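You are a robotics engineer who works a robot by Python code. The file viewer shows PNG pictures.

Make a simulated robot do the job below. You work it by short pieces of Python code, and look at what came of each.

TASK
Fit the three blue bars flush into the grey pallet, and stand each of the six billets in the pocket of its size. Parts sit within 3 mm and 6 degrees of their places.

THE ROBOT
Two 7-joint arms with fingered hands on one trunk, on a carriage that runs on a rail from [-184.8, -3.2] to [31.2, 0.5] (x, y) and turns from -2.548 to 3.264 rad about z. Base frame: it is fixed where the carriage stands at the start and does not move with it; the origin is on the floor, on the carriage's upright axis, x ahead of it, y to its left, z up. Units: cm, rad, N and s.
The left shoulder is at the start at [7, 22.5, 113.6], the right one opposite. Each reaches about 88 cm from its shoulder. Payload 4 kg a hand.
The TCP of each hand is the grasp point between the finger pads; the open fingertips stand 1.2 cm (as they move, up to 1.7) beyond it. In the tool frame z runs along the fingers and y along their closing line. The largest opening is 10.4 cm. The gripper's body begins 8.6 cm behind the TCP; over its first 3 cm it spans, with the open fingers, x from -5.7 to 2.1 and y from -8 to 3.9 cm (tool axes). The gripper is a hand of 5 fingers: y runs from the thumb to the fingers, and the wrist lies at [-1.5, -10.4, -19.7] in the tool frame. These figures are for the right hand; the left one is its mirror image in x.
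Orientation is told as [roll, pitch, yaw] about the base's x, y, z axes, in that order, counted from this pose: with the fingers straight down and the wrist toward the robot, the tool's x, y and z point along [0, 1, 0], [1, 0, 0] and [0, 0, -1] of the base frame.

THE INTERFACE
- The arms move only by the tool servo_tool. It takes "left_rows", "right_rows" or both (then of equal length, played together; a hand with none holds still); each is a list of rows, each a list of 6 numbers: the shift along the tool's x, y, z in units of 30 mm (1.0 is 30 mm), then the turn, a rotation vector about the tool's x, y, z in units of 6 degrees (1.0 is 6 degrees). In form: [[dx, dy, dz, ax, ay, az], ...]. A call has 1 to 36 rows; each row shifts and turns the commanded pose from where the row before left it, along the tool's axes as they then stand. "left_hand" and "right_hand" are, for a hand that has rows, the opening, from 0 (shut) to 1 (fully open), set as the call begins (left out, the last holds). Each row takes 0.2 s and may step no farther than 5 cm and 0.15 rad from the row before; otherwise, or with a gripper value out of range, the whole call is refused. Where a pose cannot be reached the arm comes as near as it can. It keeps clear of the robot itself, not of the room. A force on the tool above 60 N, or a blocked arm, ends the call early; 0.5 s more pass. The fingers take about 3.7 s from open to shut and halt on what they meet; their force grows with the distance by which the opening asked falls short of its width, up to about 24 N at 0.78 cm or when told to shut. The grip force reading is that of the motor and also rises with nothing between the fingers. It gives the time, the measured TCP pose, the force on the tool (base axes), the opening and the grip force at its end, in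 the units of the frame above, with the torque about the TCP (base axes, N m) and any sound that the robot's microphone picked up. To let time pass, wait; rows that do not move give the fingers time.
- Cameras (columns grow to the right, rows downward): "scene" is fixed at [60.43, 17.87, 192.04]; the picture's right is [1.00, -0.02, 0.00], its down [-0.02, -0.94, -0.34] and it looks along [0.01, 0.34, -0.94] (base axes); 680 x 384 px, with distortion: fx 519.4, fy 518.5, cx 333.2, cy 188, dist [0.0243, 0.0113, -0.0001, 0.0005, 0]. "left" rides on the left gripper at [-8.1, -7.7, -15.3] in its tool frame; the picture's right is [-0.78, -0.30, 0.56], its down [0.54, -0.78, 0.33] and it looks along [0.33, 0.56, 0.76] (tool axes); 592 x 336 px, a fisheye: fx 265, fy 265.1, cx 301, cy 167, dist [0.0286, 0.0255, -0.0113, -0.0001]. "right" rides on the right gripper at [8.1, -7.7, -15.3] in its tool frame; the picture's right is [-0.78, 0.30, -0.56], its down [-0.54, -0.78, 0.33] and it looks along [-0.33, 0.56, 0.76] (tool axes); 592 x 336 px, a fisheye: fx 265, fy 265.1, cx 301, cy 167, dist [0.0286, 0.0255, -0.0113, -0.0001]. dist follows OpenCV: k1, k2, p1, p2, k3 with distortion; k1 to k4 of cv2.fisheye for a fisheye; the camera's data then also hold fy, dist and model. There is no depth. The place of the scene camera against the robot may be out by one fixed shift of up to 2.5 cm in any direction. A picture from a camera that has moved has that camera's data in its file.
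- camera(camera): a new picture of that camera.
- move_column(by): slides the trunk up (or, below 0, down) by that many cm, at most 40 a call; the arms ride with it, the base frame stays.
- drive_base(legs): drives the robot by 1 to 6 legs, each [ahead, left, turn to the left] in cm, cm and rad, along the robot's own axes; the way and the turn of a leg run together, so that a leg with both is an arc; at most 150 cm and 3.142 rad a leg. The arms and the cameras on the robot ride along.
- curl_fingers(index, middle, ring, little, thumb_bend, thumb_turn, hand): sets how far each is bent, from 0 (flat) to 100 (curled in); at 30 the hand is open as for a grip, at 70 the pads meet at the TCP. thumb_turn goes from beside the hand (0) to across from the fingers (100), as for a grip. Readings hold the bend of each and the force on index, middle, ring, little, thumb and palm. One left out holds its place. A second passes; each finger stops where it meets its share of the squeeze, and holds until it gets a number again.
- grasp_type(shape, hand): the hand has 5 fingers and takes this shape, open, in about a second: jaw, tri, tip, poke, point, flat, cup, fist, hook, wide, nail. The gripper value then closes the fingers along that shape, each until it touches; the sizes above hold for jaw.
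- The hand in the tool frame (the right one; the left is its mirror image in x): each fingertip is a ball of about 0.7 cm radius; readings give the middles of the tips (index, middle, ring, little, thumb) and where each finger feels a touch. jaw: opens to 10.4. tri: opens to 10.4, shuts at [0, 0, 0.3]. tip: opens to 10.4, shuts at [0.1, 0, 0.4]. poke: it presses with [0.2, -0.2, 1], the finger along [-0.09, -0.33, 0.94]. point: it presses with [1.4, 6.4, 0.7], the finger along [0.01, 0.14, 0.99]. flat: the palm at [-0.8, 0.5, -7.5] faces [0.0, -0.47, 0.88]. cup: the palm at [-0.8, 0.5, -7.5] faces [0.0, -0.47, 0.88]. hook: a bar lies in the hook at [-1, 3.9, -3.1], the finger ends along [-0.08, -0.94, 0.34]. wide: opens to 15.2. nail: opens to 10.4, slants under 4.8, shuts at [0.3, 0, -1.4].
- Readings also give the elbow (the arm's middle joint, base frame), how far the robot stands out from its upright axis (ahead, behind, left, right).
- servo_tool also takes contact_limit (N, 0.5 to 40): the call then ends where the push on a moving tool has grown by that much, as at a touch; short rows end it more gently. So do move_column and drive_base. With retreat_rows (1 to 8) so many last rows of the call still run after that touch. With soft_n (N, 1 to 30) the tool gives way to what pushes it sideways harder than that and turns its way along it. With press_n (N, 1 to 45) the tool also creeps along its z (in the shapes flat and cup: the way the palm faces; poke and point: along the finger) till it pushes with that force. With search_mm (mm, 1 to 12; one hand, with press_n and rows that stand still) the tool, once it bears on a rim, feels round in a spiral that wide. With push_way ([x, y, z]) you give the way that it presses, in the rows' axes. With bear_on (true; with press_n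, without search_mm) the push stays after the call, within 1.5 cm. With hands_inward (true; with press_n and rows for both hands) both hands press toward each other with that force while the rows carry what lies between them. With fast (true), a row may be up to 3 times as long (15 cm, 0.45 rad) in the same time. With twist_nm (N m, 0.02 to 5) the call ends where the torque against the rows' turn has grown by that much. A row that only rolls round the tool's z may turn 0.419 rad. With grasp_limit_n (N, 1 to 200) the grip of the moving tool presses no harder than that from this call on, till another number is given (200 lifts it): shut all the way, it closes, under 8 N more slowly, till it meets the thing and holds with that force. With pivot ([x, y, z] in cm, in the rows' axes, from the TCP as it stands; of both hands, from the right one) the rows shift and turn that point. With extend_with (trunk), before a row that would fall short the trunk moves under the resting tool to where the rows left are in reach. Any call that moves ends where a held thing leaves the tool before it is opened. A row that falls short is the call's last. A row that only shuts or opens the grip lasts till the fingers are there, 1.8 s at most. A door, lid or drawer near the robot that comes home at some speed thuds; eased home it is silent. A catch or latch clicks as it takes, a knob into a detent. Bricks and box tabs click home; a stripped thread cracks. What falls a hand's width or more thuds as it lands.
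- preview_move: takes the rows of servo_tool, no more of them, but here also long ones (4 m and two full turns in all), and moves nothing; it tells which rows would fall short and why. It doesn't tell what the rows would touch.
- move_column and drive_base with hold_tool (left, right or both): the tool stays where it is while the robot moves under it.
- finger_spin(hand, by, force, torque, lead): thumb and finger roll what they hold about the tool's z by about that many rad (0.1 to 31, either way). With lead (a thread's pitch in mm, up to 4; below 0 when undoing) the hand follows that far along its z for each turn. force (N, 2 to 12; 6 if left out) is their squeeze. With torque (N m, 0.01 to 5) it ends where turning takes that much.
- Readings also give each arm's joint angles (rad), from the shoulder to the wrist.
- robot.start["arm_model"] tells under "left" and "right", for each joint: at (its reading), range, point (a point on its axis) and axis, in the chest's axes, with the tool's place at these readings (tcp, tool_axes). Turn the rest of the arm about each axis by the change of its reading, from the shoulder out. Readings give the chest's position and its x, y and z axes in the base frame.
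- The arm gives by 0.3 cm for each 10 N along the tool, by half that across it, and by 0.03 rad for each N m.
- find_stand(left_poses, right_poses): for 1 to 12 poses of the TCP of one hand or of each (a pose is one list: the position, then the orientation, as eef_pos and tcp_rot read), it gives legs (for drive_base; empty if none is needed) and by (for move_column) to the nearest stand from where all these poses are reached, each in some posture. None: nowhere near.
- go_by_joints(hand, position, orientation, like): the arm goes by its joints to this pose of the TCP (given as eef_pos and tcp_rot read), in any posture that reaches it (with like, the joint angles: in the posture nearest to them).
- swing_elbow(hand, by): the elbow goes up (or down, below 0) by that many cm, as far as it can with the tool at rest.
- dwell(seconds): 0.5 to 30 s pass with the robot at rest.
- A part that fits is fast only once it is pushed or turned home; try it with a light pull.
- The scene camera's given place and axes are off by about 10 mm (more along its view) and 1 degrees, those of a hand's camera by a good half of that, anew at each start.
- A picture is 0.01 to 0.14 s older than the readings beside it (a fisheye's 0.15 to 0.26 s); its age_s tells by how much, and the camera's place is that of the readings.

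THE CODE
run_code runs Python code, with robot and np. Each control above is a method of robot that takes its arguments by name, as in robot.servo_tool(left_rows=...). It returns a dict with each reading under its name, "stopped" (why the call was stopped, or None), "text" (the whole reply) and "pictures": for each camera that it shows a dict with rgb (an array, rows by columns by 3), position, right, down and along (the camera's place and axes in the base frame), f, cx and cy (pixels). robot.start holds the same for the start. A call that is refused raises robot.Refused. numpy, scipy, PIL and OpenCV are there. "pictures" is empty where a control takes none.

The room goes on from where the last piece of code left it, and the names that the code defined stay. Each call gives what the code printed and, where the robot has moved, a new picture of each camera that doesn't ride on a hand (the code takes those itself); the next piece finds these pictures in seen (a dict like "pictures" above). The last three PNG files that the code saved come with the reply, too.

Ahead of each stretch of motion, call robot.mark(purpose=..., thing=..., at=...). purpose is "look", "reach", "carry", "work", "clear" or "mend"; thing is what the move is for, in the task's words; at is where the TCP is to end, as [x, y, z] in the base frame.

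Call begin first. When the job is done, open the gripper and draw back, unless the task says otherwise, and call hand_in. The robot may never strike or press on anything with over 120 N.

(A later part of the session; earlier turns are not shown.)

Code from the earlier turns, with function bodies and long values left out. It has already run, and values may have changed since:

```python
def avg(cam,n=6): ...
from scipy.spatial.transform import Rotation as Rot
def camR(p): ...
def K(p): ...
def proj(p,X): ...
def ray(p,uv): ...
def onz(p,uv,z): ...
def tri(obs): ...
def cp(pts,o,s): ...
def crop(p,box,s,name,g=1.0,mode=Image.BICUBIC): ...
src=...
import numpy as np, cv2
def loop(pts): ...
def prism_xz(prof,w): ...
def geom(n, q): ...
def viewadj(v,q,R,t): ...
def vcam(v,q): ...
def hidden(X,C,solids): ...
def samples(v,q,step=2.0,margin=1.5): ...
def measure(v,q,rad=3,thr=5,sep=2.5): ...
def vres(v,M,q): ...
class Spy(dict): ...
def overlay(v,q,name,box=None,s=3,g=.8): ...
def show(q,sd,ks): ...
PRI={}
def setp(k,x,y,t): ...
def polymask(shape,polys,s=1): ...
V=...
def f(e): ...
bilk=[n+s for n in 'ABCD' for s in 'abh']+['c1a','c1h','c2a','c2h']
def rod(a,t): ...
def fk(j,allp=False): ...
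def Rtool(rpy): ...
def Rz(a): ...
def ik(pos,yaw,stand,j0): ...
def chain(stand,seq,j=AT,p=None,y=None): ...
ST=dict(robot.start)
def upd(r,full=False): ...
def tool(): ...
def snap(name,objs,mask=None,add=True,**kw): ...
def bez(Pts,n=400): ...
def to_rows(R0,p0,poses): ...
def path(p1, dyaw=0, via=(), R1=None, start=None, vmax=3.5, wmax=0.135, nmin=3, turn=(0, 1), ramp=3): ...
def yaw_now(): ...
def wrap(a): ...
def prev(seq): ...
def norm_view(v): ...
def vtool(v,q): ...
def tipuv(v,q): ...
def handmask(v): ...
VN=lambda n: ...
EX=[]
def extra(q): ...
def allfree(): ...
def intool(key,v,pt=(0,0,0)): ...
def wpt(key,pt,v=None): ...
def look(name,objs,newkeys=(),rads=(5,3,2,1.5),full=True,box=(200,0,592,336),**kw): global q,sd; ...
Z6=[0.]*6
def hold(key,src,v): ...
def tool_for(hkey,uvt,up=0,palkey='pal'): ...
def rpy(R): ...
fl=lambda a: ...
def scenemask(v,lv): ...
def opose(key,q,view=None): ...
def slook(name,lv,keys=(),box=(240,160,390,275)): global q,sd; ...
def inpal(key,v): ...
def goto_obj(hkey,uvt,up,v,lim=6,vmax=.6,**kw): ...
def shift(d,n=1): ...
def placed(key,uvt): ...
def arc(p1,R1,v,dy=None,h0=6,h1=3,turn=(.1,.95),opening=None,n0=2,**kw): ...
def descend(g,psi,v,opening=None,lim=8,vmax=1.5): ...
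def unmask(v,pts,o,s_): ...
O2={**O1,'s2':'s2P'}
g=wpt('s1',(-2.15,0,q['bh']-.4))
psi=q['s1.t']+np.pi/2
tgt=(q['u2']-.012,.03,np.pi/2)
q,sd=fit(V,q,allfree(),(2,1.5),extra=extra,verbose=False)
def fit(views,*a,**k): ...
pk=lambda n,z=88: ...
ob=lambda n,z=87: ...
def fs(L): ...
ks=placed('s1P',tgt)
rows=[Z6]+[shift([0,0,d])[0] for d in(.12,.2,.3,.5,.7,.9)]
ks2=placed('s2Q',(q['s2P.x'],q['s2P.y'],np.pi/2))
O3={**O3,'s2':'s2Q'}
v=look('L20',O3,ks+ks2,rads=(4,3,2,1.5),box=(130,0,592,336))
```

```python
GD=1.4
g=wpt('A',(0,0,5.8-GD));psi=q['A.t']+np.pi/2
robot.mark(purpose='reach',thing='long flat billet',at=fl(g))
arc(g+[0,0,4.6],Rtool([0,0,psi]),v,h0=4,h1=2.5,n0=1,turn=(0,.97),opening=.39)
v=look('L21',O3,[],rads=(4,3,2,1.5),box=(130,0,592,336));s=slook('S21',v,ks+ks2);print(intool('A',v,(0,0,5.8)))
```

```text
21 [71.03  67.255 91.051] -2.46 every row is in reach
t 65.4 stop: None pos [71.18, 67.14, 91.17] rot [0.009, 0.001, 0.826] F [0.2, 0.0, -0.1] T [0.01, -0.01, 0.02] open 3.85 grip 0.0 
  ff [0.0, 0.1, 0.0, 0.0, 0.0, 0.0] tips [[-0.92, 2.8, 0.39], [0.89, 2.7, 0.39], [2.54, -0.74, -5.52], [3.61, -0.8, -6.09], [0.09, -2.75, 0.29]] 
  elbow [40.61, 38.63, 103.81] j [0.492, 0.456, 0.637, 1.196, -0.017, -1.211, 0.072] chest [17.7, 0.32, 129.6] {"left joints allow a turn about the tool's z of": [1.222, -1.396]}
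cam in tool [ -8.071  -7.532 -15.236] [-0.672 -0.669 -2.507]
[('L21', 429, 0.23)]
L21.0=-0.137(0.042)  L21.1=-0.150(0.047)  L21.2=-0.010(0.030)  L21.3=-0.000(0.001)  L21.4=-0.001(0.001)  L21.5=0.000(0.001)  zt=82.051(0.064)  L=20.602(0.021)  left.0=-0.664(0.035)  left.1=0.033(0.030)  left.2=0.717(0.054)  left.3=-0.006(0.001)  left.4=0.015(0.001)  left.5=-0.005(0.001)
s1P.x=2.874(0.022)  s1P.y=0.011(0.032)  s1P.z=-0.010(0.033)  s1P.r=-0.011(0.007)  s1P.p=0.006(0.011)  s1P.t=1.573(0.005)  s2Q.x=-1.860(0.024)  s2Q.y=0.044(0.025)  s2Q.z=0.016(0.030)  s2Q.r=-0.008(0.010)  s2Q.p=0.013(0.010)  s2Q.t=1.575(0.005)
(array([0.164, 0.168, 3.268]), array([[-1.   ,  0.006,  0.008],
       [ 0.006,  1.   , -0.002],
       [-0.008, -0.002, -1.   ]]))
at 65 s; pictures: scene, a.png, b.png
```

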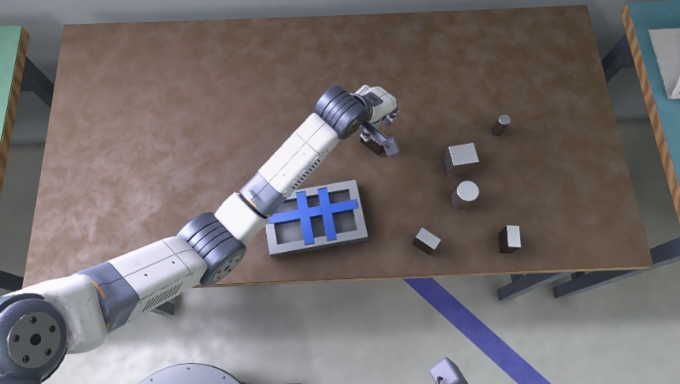

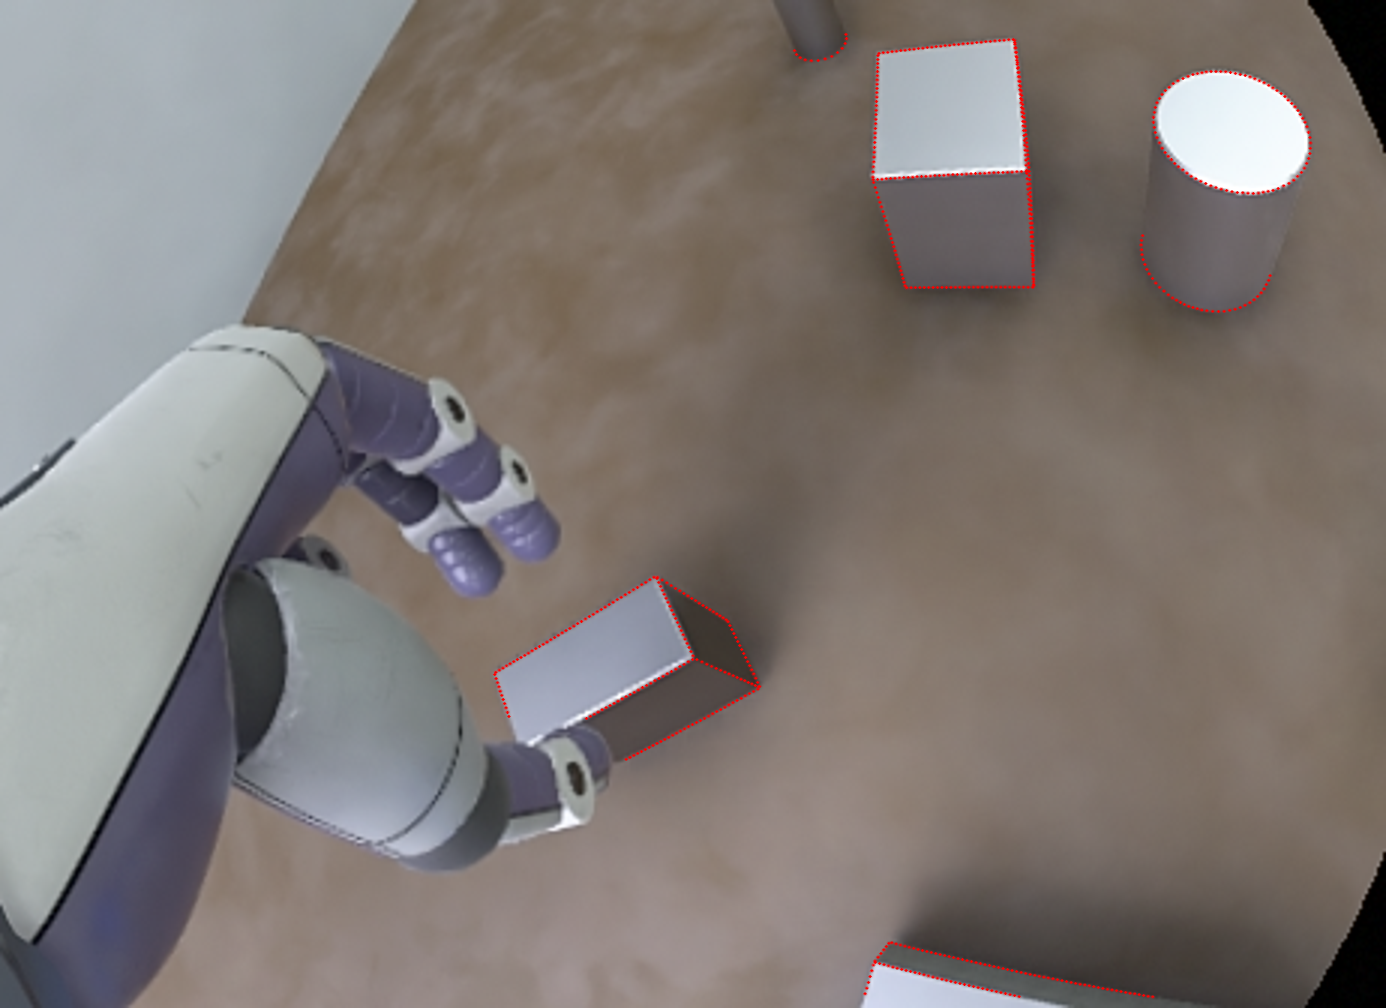

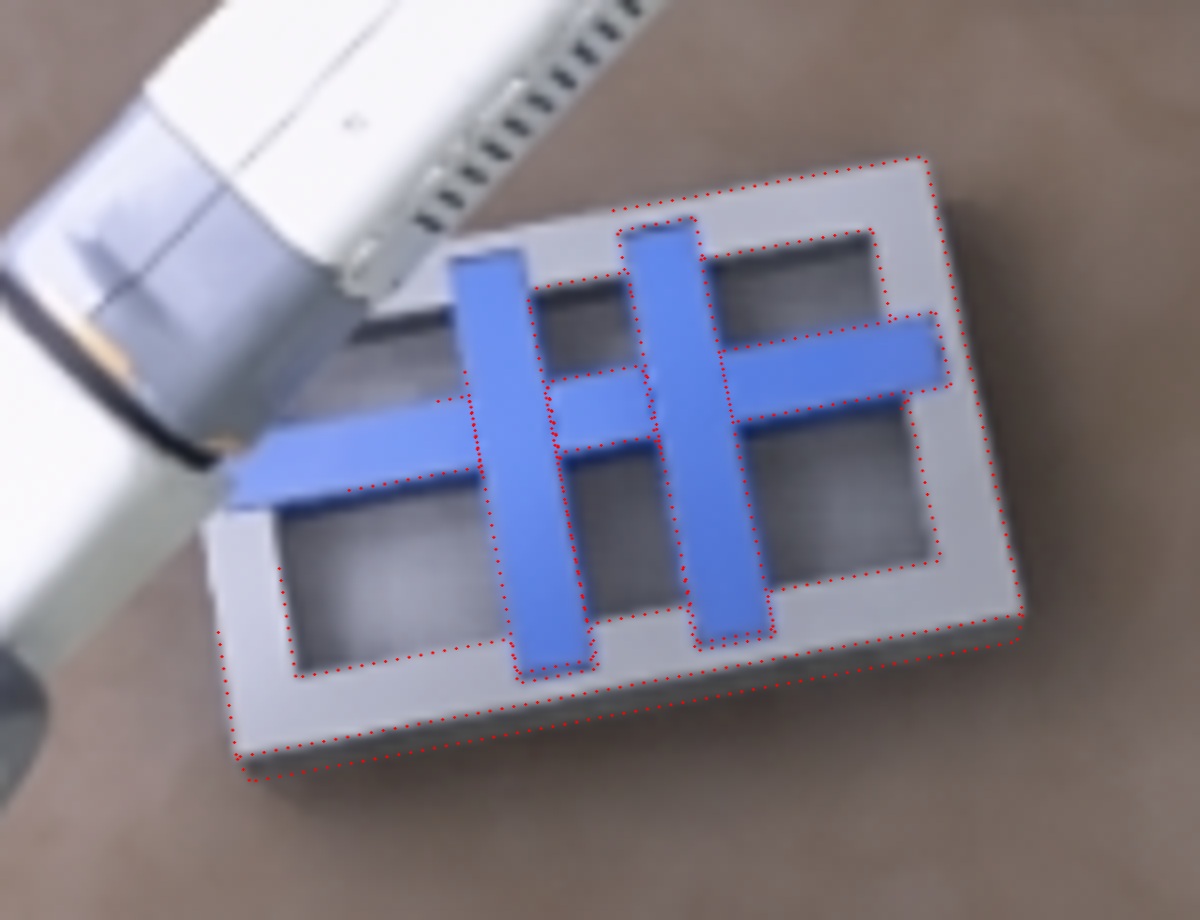

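```python
def wedges(n,q,v,p):
    E,B=geom(n,q);R,t=opose(v['objs'][n],q,v)
    if n[0]=='c':
        c=(p['position']-t)@R;r=q[n+'a']/2*1.005;a0=np.arctan2(c[1],c[0]);da=np.arccos(min(1,r/np.hypot(*c[:2])));zs=np.linspace(.4,q[n+'h']-.4,2)
        E=np.concatenate([E,[[[r*np.cos(a),r*np.sin(a),z] for z in zs] for a in(a0-da,a0+da)]])
    return E@R.T+t,(R,t,B)
s2_=src.replace("E,B=geom(n,q);R,t=opose(key,q,v);solids.append((R,t,B));G[n]=E@R.T+t","G[n],so=wedges(n,q,v,p);solids.append(so)")
s2_=s2_.replace("E,_=geom(m['n'],q);R,t=opose(v['objs'][m['n']],q,v)","E,_=wedges(m['n'],q,v,p)").replace("-E[m['I'],0]))@R.T+t","-E[m['I'],0]))")
exec(s2_[s2_.index('def samples'):s2_.index('class Spy')])
_measure=measure
def measure(v,q,rad=3,**k):
    M=_measure(v,q,rad,**k);p=vcam(v,q)
    for m in M:
        if m['n'] in('A','B','C','D','c1','c2'):
            h=cv2.convexHull(proj(p,wedges(m['n'],q,v,p)[0].reshape(-1,3)).astype(np.float32));E=wedges(m['n'],q,v,p)[0]
            u=proj(p,E[m['I'],0]+m['T'][:,None]*(E[m['I'],1]-E[m['I'],0]))
            m['w']=m['w']*np.array([.3 if cv2.pointPolygonTest(h,(float(a),float(b)),True)>1.5 else 1 for a,b in u])
    return M
q,sd=fit(V,q,allfree(),(2,1.5),extra=extra);show(q,sd,bilk)
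NV=[21]
def nv(c='L'):
    if c=='L': NV[0]+=1
    return c+str(NV[0])
OB=dict(O3)
def grip(n,psi,force,gd=GD,off=(0,0,0)):
    global v,ks
    g=wpt(n,(0,0,5.8-gd))+Rtool([0,0,psi])@np.array(off,float)
    r=descend(g,psi,v);assert not r['stopped']
    v=look(nv(),OB);x,_=intool(n,v,(0,0,5.8));print('top in tool',x);x=x+off;assert abs(x[1]+.1)<.25 and abs(x[0])<.25
    close(n,force)
def close(n,force):
    global v,ks
    upd(robot.servo_tool(left_rows=[Z6],left_hand=0,grasp_limit_n=force))
    ks=hold(n+'H',n,v);k=n+'H'
    if n[0]=='c': q[k+'.t']=0.;q[k+'.r']=q[k+'.p']=0.;ks=ks[:-1]
    hz=-q[k+'.z']
    def gp(q): return np.array([q[k+'.x'],q[k+'.y'],q[k+'.z']])+Rot.from_euler('xyz',[q[k+'.r'],q[k+'.p'],q[k+'.t']]).apply([0,0,hz])
    g0=gp(q);print('grip point',g0);EX.append(lambda q:(gp(q)-g0)/[.06,.3,.06]);GP[n]=gp
GP={}
grip('A',q['A.t']+np.pi/2,18)
```

```text
Aa=5.431(0.014)  Ab=2.448(0.012)  Ah=5.839(0.012)  Ba=5.464(0.016)  Bb=4.437(0.012)  Bh=5.825(0.012)  Ca=4.464(0.014)  Cb=2.443(0.013)  Ch=5.831(0.015)  Da=4.417(0.018)  Db=2.488(0.014)  Dh=5.821(0.018)  c1a=2.455(0.013)  c1h=5.787(0.017)  c2a=4.467(0.013)  c2h=5.806(0.013)
t 67.8 stop: None pos [71.26, 67.6, 86.41] rot [-0.001, -0.004, 0.836] F [-0.2, -0.7, 0.4] T [0.01, -0.03, 0.04] open 3.85 grip 0.0 
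  ff [0.0, 0.0, 0.0, 0.0, 0.0, 0.1] tips [[-0.92, 2.8, 0.39], [0.89, 2.7, 0.39], [2.54, -0.74, -5.52], [3.61, -0.8, -6.09], [0.09, -2.75, 0.29]] 
  elbow [39.81, 38.54, 103.94] j [0.476, 0.449, 0.644, 1.073, -0.017, -1.066, 0.084] chest [17.68, 0.32, 129.6] {"left joints allow a turn about the tool's z of": [1.047, -1.222]}
cam in tool [ -8.14   -7.557 -15.402] [-0.675 -0.671 -2.507]
[('L22', 308, 0.1)]
L22.0=-0.043(0.039)  L22.1=-0.012(0.043)  L22.2=-0.031(0.038)  L22.3=0.001(0.002)  L22.4=0.002(0.002)  L22.5=-0.002(0.001)  zt=82.072(0.064)  L=20.563(0.021)  left.0=-0.661(0.035)  left.1=0.030(0.029)  left.2=0.740(0.053)  left.3=-0.006(0.001)  left.4=0.014(0.001)  left.5=-0.004(0.001)
top in tool [-0.056 -0.419 -1.438]
Traceback (most recent call last):
  File "code36", line 41, in <module>
    grip('A',q['A.t']+np.pi/2,18)
    ~~~~^^^^^^^^^^^^^^^^^^^^^^^^^
  File "code36", line 30, in grip
    v=look(nv(),OB);x,_=intool(n,v,(0,0,5.8));print('top in tool',x);x=x+off;assert abs(x[1]+.1)<.25 and abs(x[0])<.25
                                                                                    ^^^^^^^^^^^^^^^^^^^^^^^^^^^^^^^^^^
AssertionError
at 68 s; pictures: scene, a.png
```

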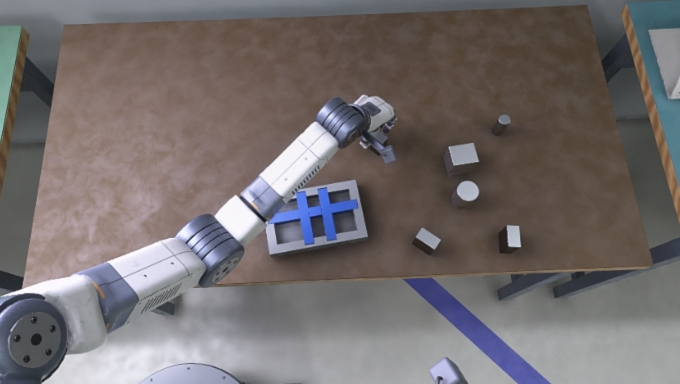

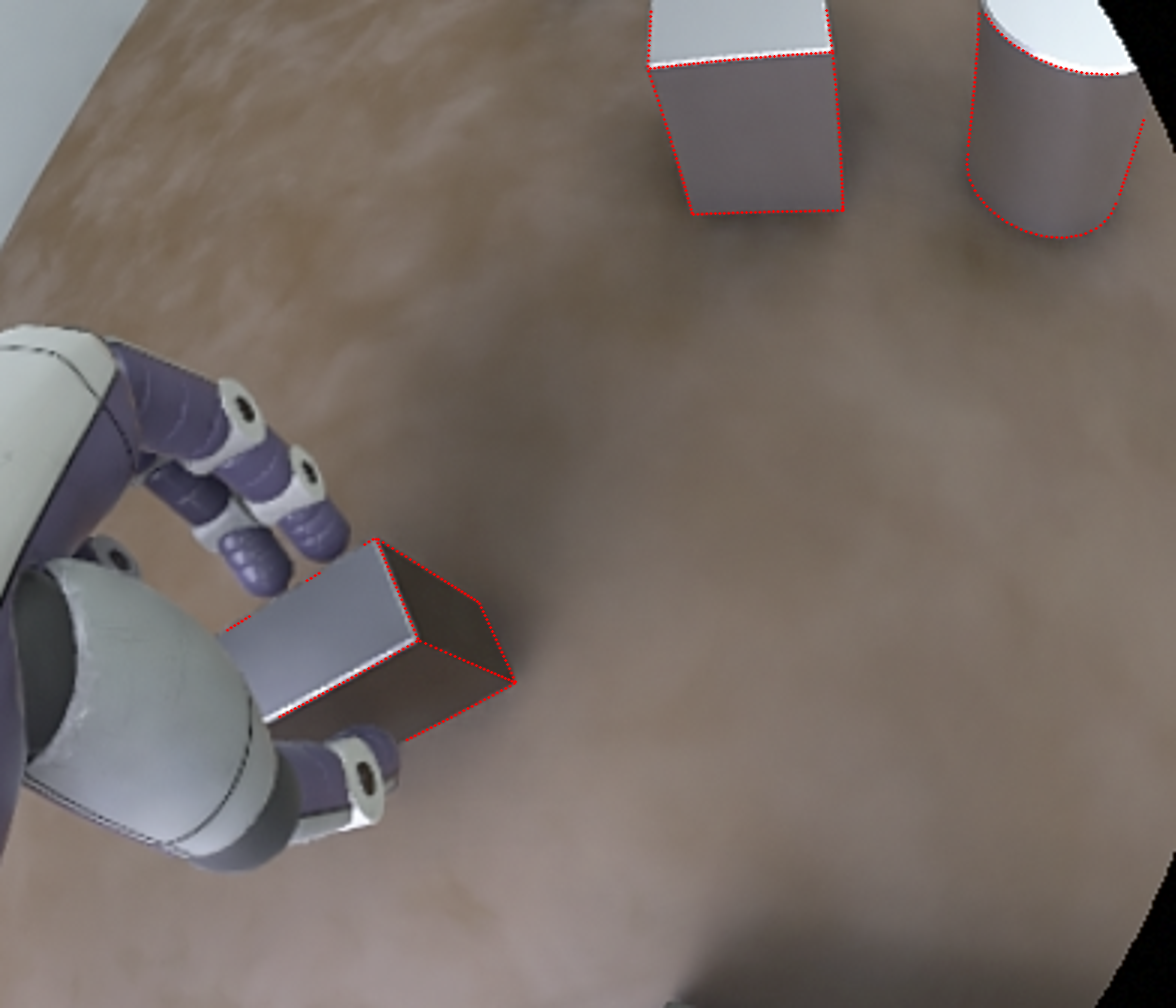

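```python
def pockets():
    a,b,c=q['s2Q.x'],q['s1P.x'],q['blP.y'];h=q['bw']/2
    uL=(-q['li']/2+a-h)/2;uM=(a+b)/2;uR=(q['li']/2+b+h)/2;vF=(q['wi']/2+c+h)/2;vN=(-q['wi']/2+c-h)/2
    return dict(A=(uL,vF),c1=(uM,vF),C=(uR,vF),B=(uL,vN),D=(uM,vN),c2=(uR,vN))
PK=pockets()
def measure_held(n,rads=(7,5,3,2,1.5)):
    global v,s
    v=look(nv(),{**OB,n:n+'H'},ks,rads=rads,box=(130,0,592,336),full=False)
    s=slook(nv('S'),v,ks,box=(240,145,390,265));overlay(v,q,'a.png',(180,40,500,336),4);print(inpal(n+'H',v),np.array(tgt),'grip pt',GP[n](q))
close('A',18)
assert min(np.array(ST['left_finger forces'])[[0,1,4]])>4
tgt=(*PK['A'],0.);R1,p1=tool_for('AH',tgt,3.3)
robot.mark(purpose='carry',thing='long flat billet',at=fl(p1-[0,0,3.3]))
arc(p1,R1,v,h0=6,h1=3)
measure_held('A')
```

```text
t 69.8 stop: None pos [71.25, 67.61, 86.41] rot [-0.001, -0.006, 0.836] F [-0.3, -0.4, 0.1] T [0.0, -0.01, 0.05] open 1.49 grip 18.2 
  ff [10.9, 8.0, 0.0, 0.0, 18.2, 0.0] tips [[-0.84, 1.21, 0.52], [0.79, 1.24, 0.38], [2.45, -0.72, -6.23], [3.54, -0.71, -6.67], [-0.04, -2.17, 0.31]] 
  elbow [39.81, 38.54, 103.94] j [0.476, 0.449, 0.646, 1.075, -0.017, -1.066, 0.086] chest [17.69, 0.33, 129.6] {'left_mean force': [0.05, 0.11, -0.03], 'left_touch': [[-0.88, 0.79, 0.41], [0.77, 0.82, 0.44], None, None, [-0.08, -1.67, 0.33]], 'right_mean force': [0.09, -0.01, -0.07], "left joints allow a turn about the tool's z of": [1.047, -1.222]}
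grip point [-0.059  0.424 -0.   ]
11 [51.236 52.789 90.723] 0.9 every row is in reach
t 72.4 stop: None pos [51.16, 52.8, 90.48] rot [-0.005, 0.001, 1.727] F [-0.2, -0.5, -5.7] T [0.06, 0.01, 0.0] open 1.43 grip 18.2 
  ff [9.6, 7.6, 0.0, 0.0, 17.1, 0.1] tips [[-0.93, 1.23, 0.43], [0.99, 1.28, 0.37], [2.51, -0.38, -6.58], [3.68, -0.58, -6.94], [0.06, -2.19, 0.28]] 
  elbow [27.51, 25.96, 95.93] j [0.033, 0.061, 0.609, 2.033, -0.552, -1.749, 0.927] chest [17.78, 0.45, 129.66] {'left_touch': [[-0.96, 0.82, 0.49], [1.03, 0.85, 0.41], None, None, [0.11, -1.78, 0.24]], "left joints allow a turn about the tool's z of": [4.887, -2.967]}
cam in tool [ -8.374  -7.619 -15.161] [-0.676 -0.674 -2.507]
[('L23', 1124, 0.13)]
L23.0=0.092(0.007)  L23.1=0.014(0.009)  L23.2=0.171(0.010)  L23.3=0.003(0.001)  L23.4=-0.000(0.001)  L23.5=0.003(0.000)  AH.x=0.081(0.035)  AH.y=0.547(0.044)  AH.z=-4.373(0.154)  AH.r=-0.024(0.007)  AH.p=0.019(0.005)  AH.t=3.110(0.008)  zt=82.072(0.000)  L=20.563(0.000)  left.0=-0.661(0.000)  left.1=0.030(0.000)  left.2=0.740(0.000)  left.3=-0.006(0.000)  left.4=0.014(0.000)  left.5=-0.004(0.000)
AH.x=0.070(0.025)  AH.y=0.552(0.029)  AH.z=-4.358(0.056)  AH.r=-0.021(0.005)  AH.p=0.021(0.004)  AH.t=3.111(0.009)
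(array([-5.636,  3.326,  3.172]), array([-0.018,  0.016, -0.029])) [-5.665  3.356  0.   ] grip pt [-0.022  0.464  0.001]
at 72 s; pictures: scene, b.png, a.png
```

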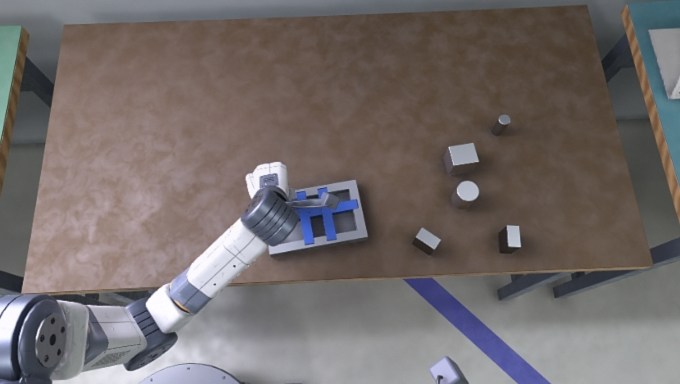

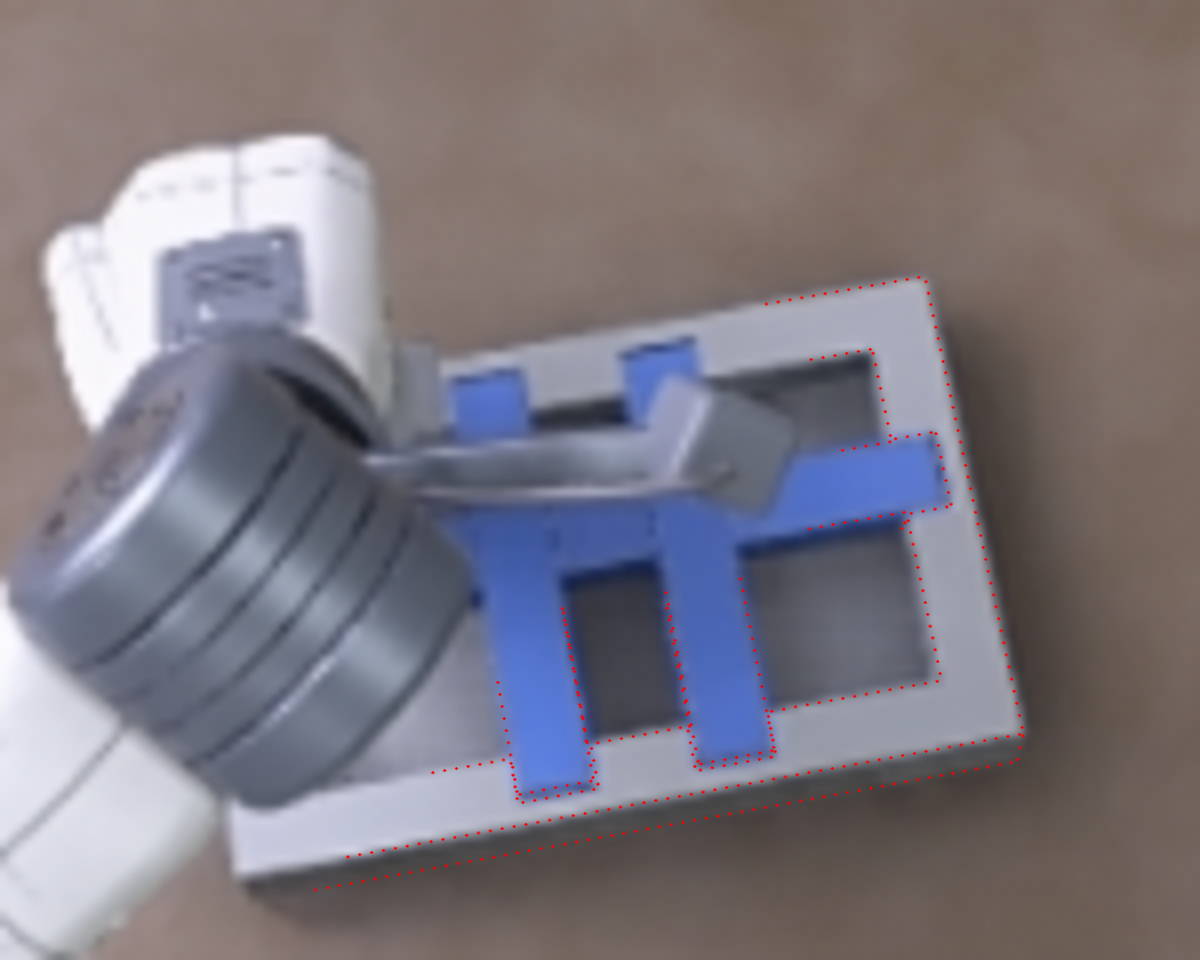

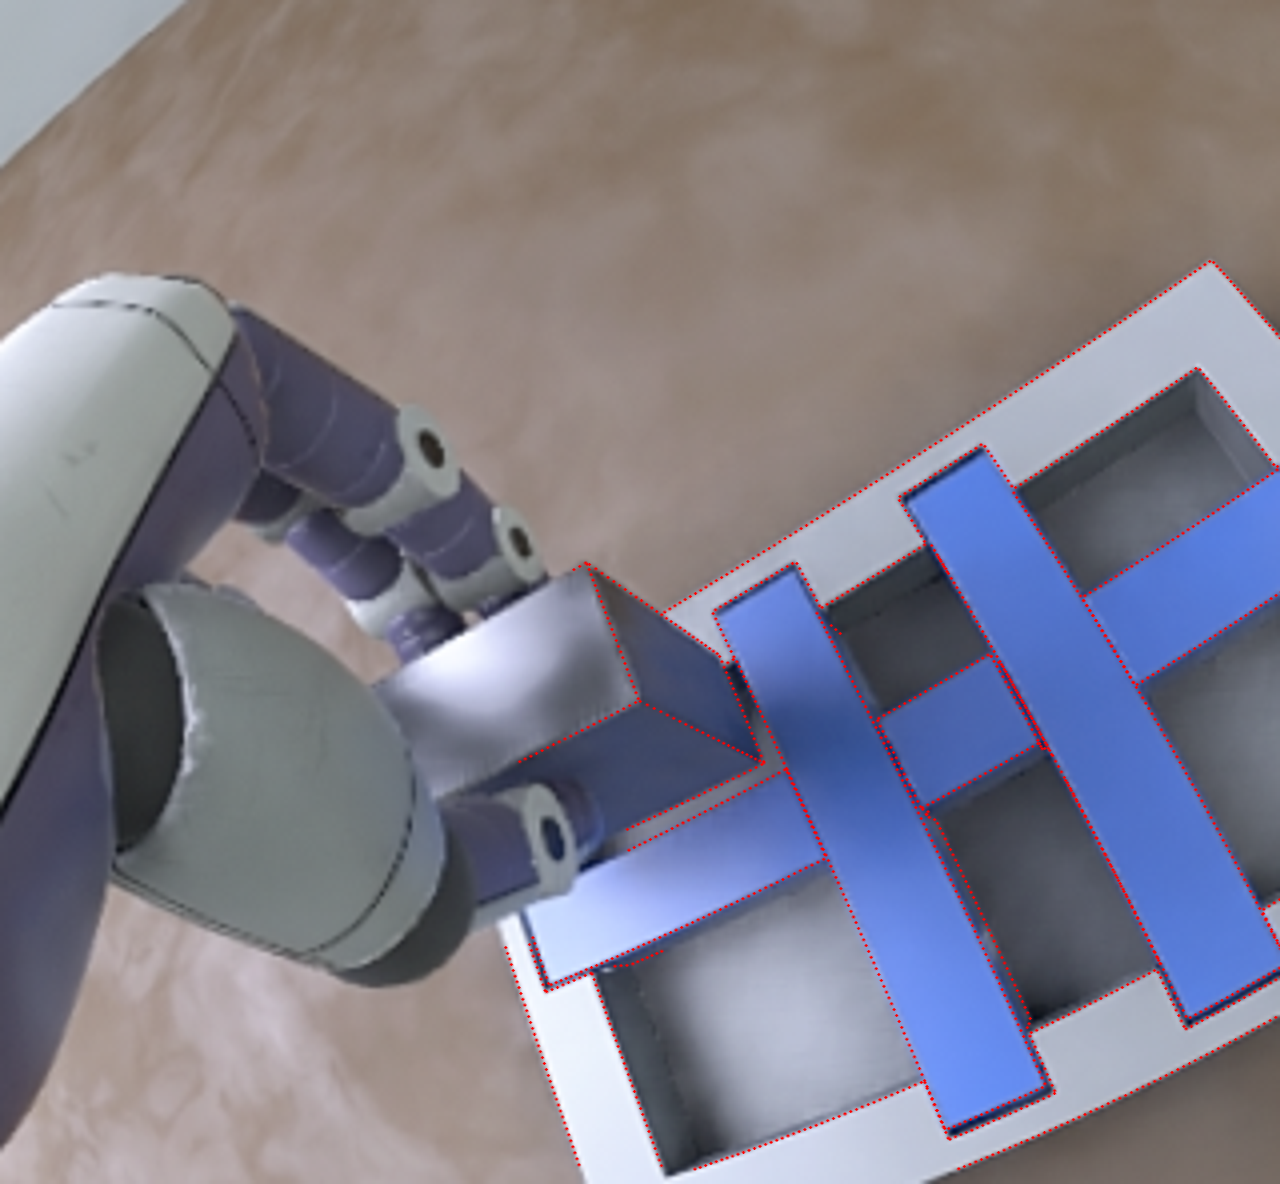

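```python
def err(n):
    x,e=inpal(n+'H',v);return x[:2]-tgt[:2],x[2],np.r_[e[:2],wrap(e[2]-tgt[2])]
def seat(n,up=2.35):
    r=goto_obj(n+'H',tgt,up,v,vmax=.4);measure_held(n,(4,2,1.5));d,z,e=err(n)
    assert not r['stopped'] and np.abs(d).max()<.075 and np.abs(e[:2 if n[0]=='c' else 3]).max()<.016,(d,z,e)
    home(n)
def home(n):
    r=goto_obj(n+'H',tgt,-.3,v,lim=5,vmax=.35);measure_held(n,(4,2,1.5))
seat('A')
```

```text
delta [-0.106 -0.065 -0.813] [ 0.02  -0.013  0.029]
t 74.1 stop: None pos [51.12, 52.6, 89.8] rot [-0.017, -0.011, 1.761] F [0.3, 0.7, -5.8] T [0.01, 0.0, 0.0] open 1.43 grip 17.9 
  ff [9.7, 7.6, 0.0, 0.0, 17.1, 0.0] tips [[-0.93, 1.23, 0.43], [0.99, 1.28, 0.37], [2.51, -0.38, -6.58], [3.68, -0.58, -6.94], [0.06, -2.19, 0.28]] 
  elbow [27.29, 25.61, 95.84] j [0.026, 0.042, 0.606, 2.026, -0.576, -1.728, 0.969] chest [17.79, 0.44, 129.66] {'left_touch': [[-0.89, 0.82, 0.54], [1.0, 0.88, 0.39], None, None, [0.11, -1.7, 0.37]], "left joints allow a turn about the tool's z of": [4.887, -2.967]}
cam in tool [ -8.179  -7.578 -15.267] [-0.673 -0.673 -2.506]
[('L24', 1086, 0.12)]
L24.0=-0.060(0.006)  L24.1=0.012(0.008)  L24.2=-0.114(0.010)  L24.3=0.002(0.001)  L24.4=-0.001(0.001)  L24.5=0.001(0.000)  AH.x=0.034(0.037)  AH.y=0.707(0.045)  AH.z=-4.142(0.156)  AH.r=-0.030(0.008)  AH.p=0.030(0.005)  AH.t=3.112(0.009)  zt=82.072(0.000)  L=20.561(0.000)  left.0=-0.655(0.000)  left.1=0.027(0.000)  left.2=0.736(0.000)  left.3=-0.006(0.000)  left.4=0.014(0.000)  left.5=-0.005(0.000)
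AH.x=0.082(0.023)  AH.y=0.560(0.028)  AH.z=-4.350(0.054)  AH.r=-0.022(0.004)  AH.p=0.025(0.003)  AH.t=3.111(0.007)
(array([-5.866,  3.203,  2.273]), array([-0.008,  0.008,  0.002])) [-5.665  3.356  0.   ] grip pt [-0.029  0.469  0.009]
Traceback (most recent call last):
  File "code38", line 10, in <module>
    seat('A')
    ~~~~^^^^^
  File "code38", line 6, in seat
    assert not r['stopped'] and np.abs(d).max()<.075 and np.abs(e[:2 if n[0]=='c' else 3]).max()<.016,(d,z,e)
           ^^^^^^^^^^^^^^^^^^^^^^^^^^^^^^^^^^^^^^^^^^^^^^^^^^^^^^^^^^^^^^^^^^^^^^^^^^^^^^^^^^^^^^^^^^
AssertionError: (array([-0.201, -0.153]), np.float64(2.273381330642885), array([-0.008,  0.008,  0.002]))
at 74 s; pictures: scene, b.png, a.png
```

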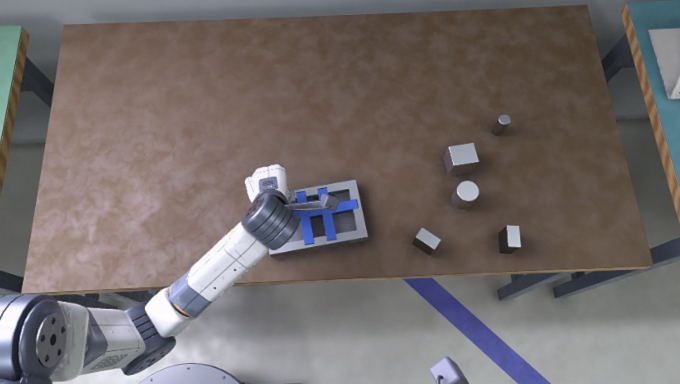

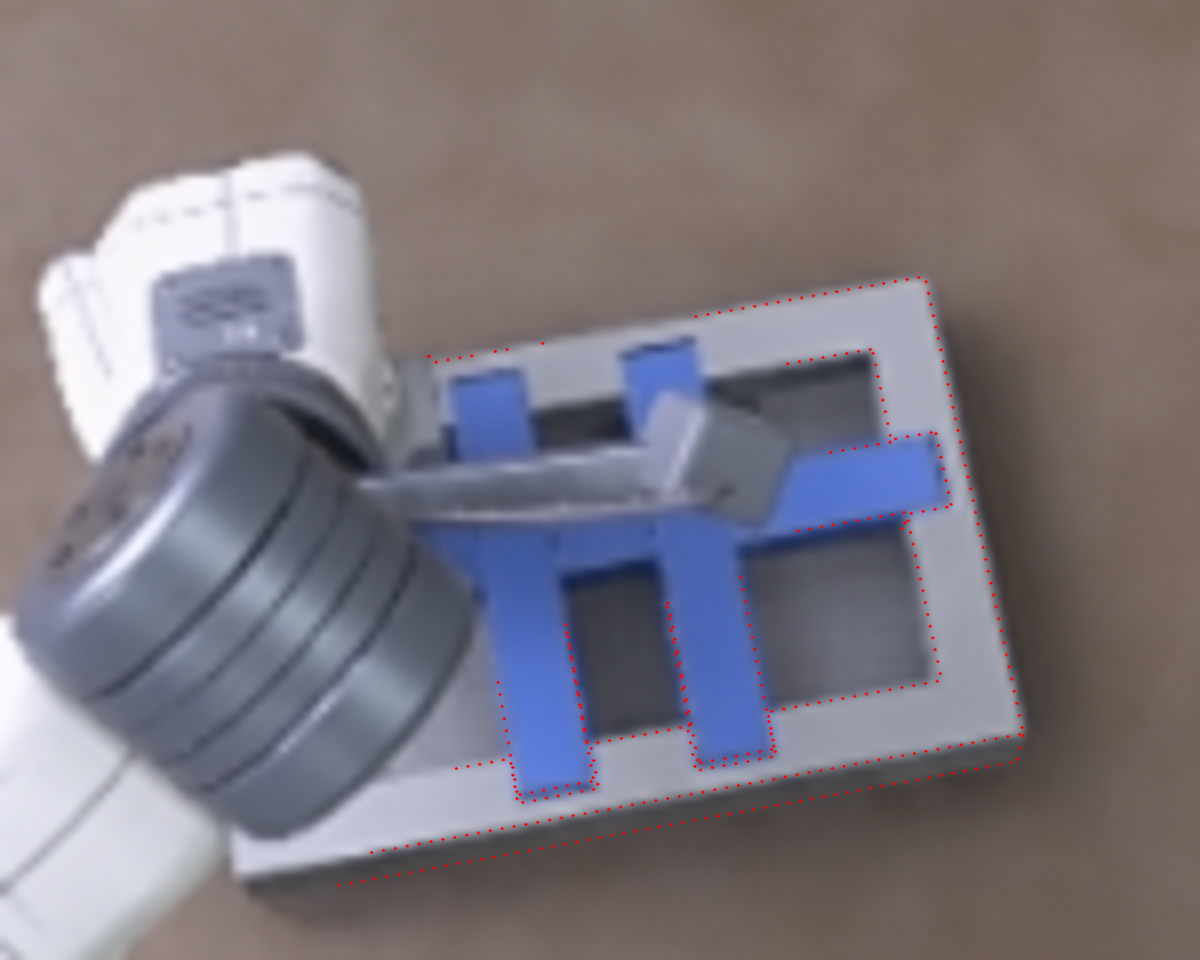

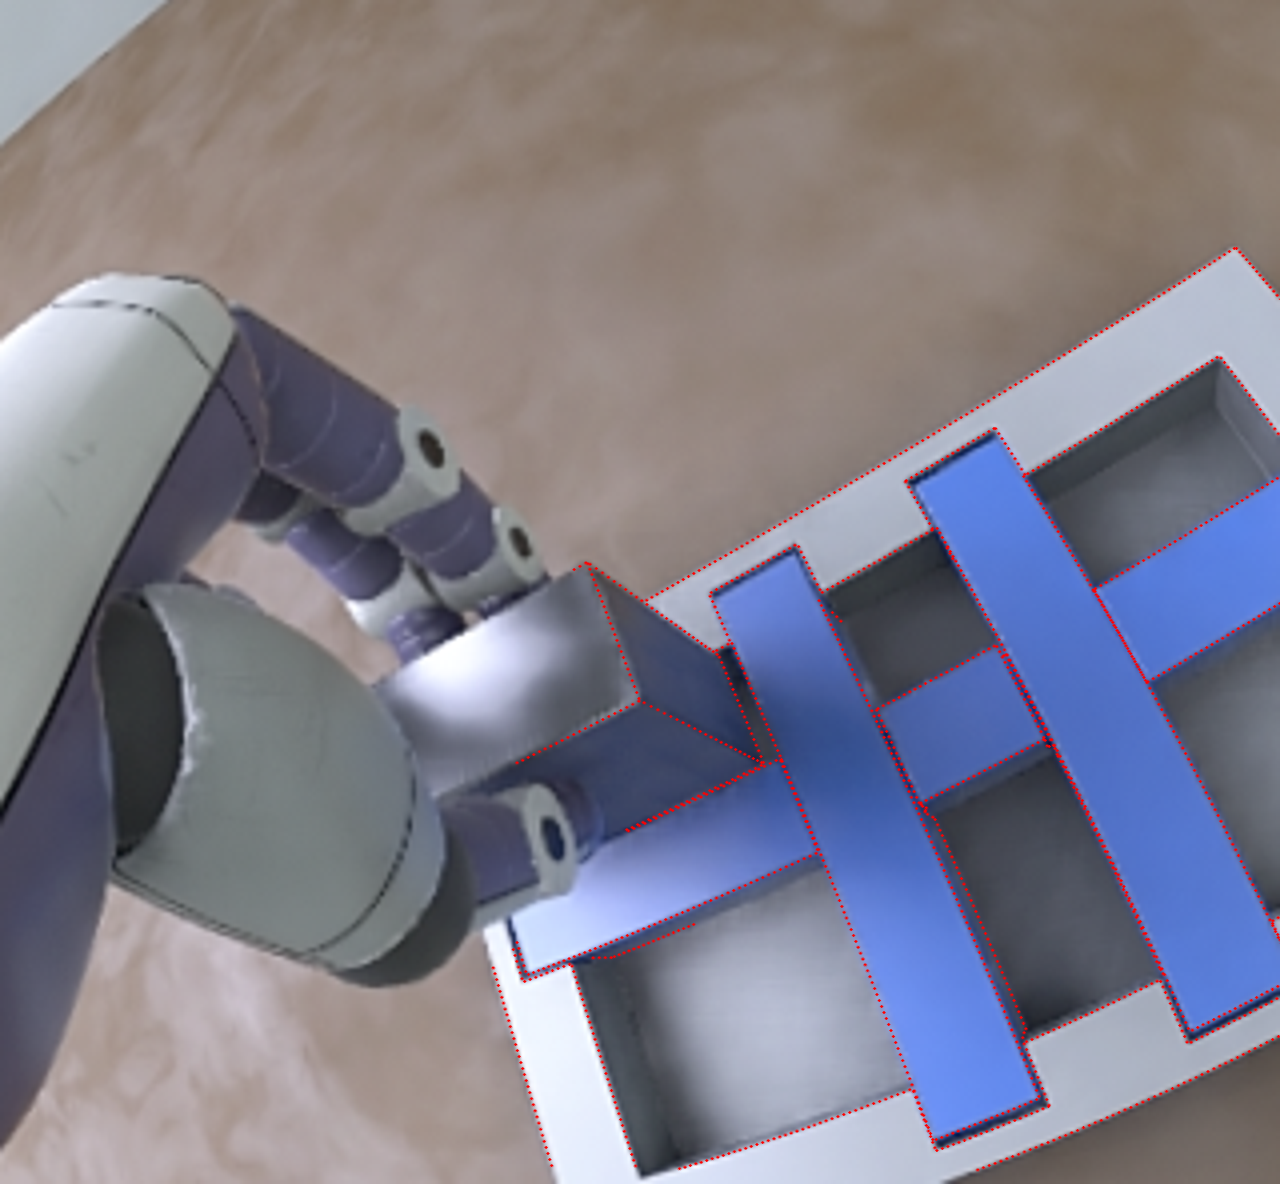

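```python
seat('A',2.2)
```

```text
delta [ 0.146  0.143 -0.07 ] [ 0.009 -0.007 -0.002]
t 75.2 stop: None pos [51.12, 52.78, 89.76] rot [-0.028, -0.021, 1.762] F [0.7, -0.1, -6.3] T [0.0, 0.01, 0.01] open 1.43 grip 17.9 
  ff [9.6, 7.6, 0.1, 0.1, 17.1, 0.1] tips [[-0.93, 1.23, 0.43], [0.99, 1.28, 0.37], [2.51, -0.38, -6.58], [3.68, -0.58, -6.94], [0.06, -2.19, 0.28]] 
  elbow [27.04, 25.33, 95.79] j [0.023, 0.04, 0.604, 2.026, -0.579, -1.714, 0.977] chest [17.8, 0.45, 129.66] {'left_touch': [[-0.9, 0.78, 0.54], [1.03, 0.97, 0.37], None, None, [0.15, -1.73, 0.34]], "left joints allow a turn about the tool's z of": [4.887, -2.967]}
cam in tool [ -8.425  -7.536 -15.352] [-0.671 -0.675 -2.505]
[('L25', 1062, 0.11)]
L25.0=-0.040(0.006)  L25.1=-0.125(0.008)  L25.2=-0.004(0.010)  L25.3=0.001(0.001)  L25.4=0.001(0.001)  L25.5=0.001(0.000)  AH.x=0.119(0.044)  AH.y=0.550(0.071)  AH.z=-4.224(0.175)  AH.r=-0.011(0.009)  AH.p=0.039(0.007)  AH.t=3.114(0.011)  zt=82.066(0.000)  L=20.562(0.000)  left.0=-0.650(0.000)  left.1=0.032(0.000)  left.2=0.745(0.000)  left.3=-0.005(0.000)  left.4=0.014(0.000)  left.5=-0.005(0.000)
AH.x=0.094(0.022)  AH.y=0.560(0.027)  AH.z=-4.342(0.053)  AH.r=-0.020(0.004)  AH.p=0.027(0.003)  AH.t=3.110(0.006)
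(array([-5.676,  3.328,  2.392]), array([0.003, 0.001, 0.001])) [-5.665  3.356  0.   ] grip pt [-0.028  0.475  0.017]
delta [ 0.001  0.043 -2.694] [-0.003 -0.001 -0.001]
t 77.6 stop: stopped in row 8 (left hand): the force on the tool changed by as much as was asked; the commanded pose now lies on the row's line, as far along as the tool got pos [51.2, 52.81, 87.55] rot [-0.025, -0.02, 1.76] F [1.8, 0.4, -4.6] T [-0.01, -0.01, 0.0] open 1.51 grip 18.3 
  ff [10.3, 8.6, 0.1, 0.1, 19.2, 0.0] tips [[-0.83, 1.16, 0.4], [0.99, 1.28, 0.25], [2.51, -0.38, -6.58], [3.68, -0.58, -6.94], [0.06, -2.19, 0.28]] 
  elbow [25.37, 26.04, 96.21] j [-0.023, 0.063, 0.576, 1.979, -0.539, -1.679, 1.056] chest [17.74, 0.43, 129.64] {'left_touch': [[-0.76, 0.85, 0.37], [1.0, 0.87, 0.3], None, None, [0.09, -1.74, 0.28]], "left joints allow a turn about the tool's z of": [4.887, -2.967], 'stopped in row 8 (left hand)': "the force on the tool changed by as much as was asked; the commanded pose now lies on the row's line, as far along as the tool got"}
cam in tool [ -8.227  -7.547 -15.283] [-0.673 -0.67  -2.508]
[('L26', 1075, 0.11)]
L26.0=-0.040(0.004)  L26.1=0.004(0.005)  L26.2=-0.035(0.009)  L26.3=0.002(0.001)  L26.4=-0.002(0.001)  L26.5=0.000(0.000)  AH.x=0.325(0.280)  AH.y=0.248(0.561)  AH.z=-4.296(0.214)  AH.r=0.030(0.070)  AH.p=0.065(0.041)  AH.t=3.098(0.025)  zt=82.061(0.000)  L=20.563(0.000)  left.0=-0.646(0.000)  left.1=0.038(0.000)  left.2=0.747(0.000)  left.3=-0.005(0.000)  left.4=0.014(0.000)  left.5=-0.005(0.000)
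AH.x=0.095(0.022)  AH.y=0.556(0.026)  AH.z=-4.347(0.052)  AH.r=-0.018(0.003)  AH.p=0.027(0.003)  AH.t=3.108(0.006)
(array([-5.695,  3.413,  0.095]), array([ 0.003,  0.001, -0.002])) [-5.665  3.356  0.   ] grip pt [-0.027  0.481  0.012]
at 78 s; pictures: scene, b.png, a.png
```

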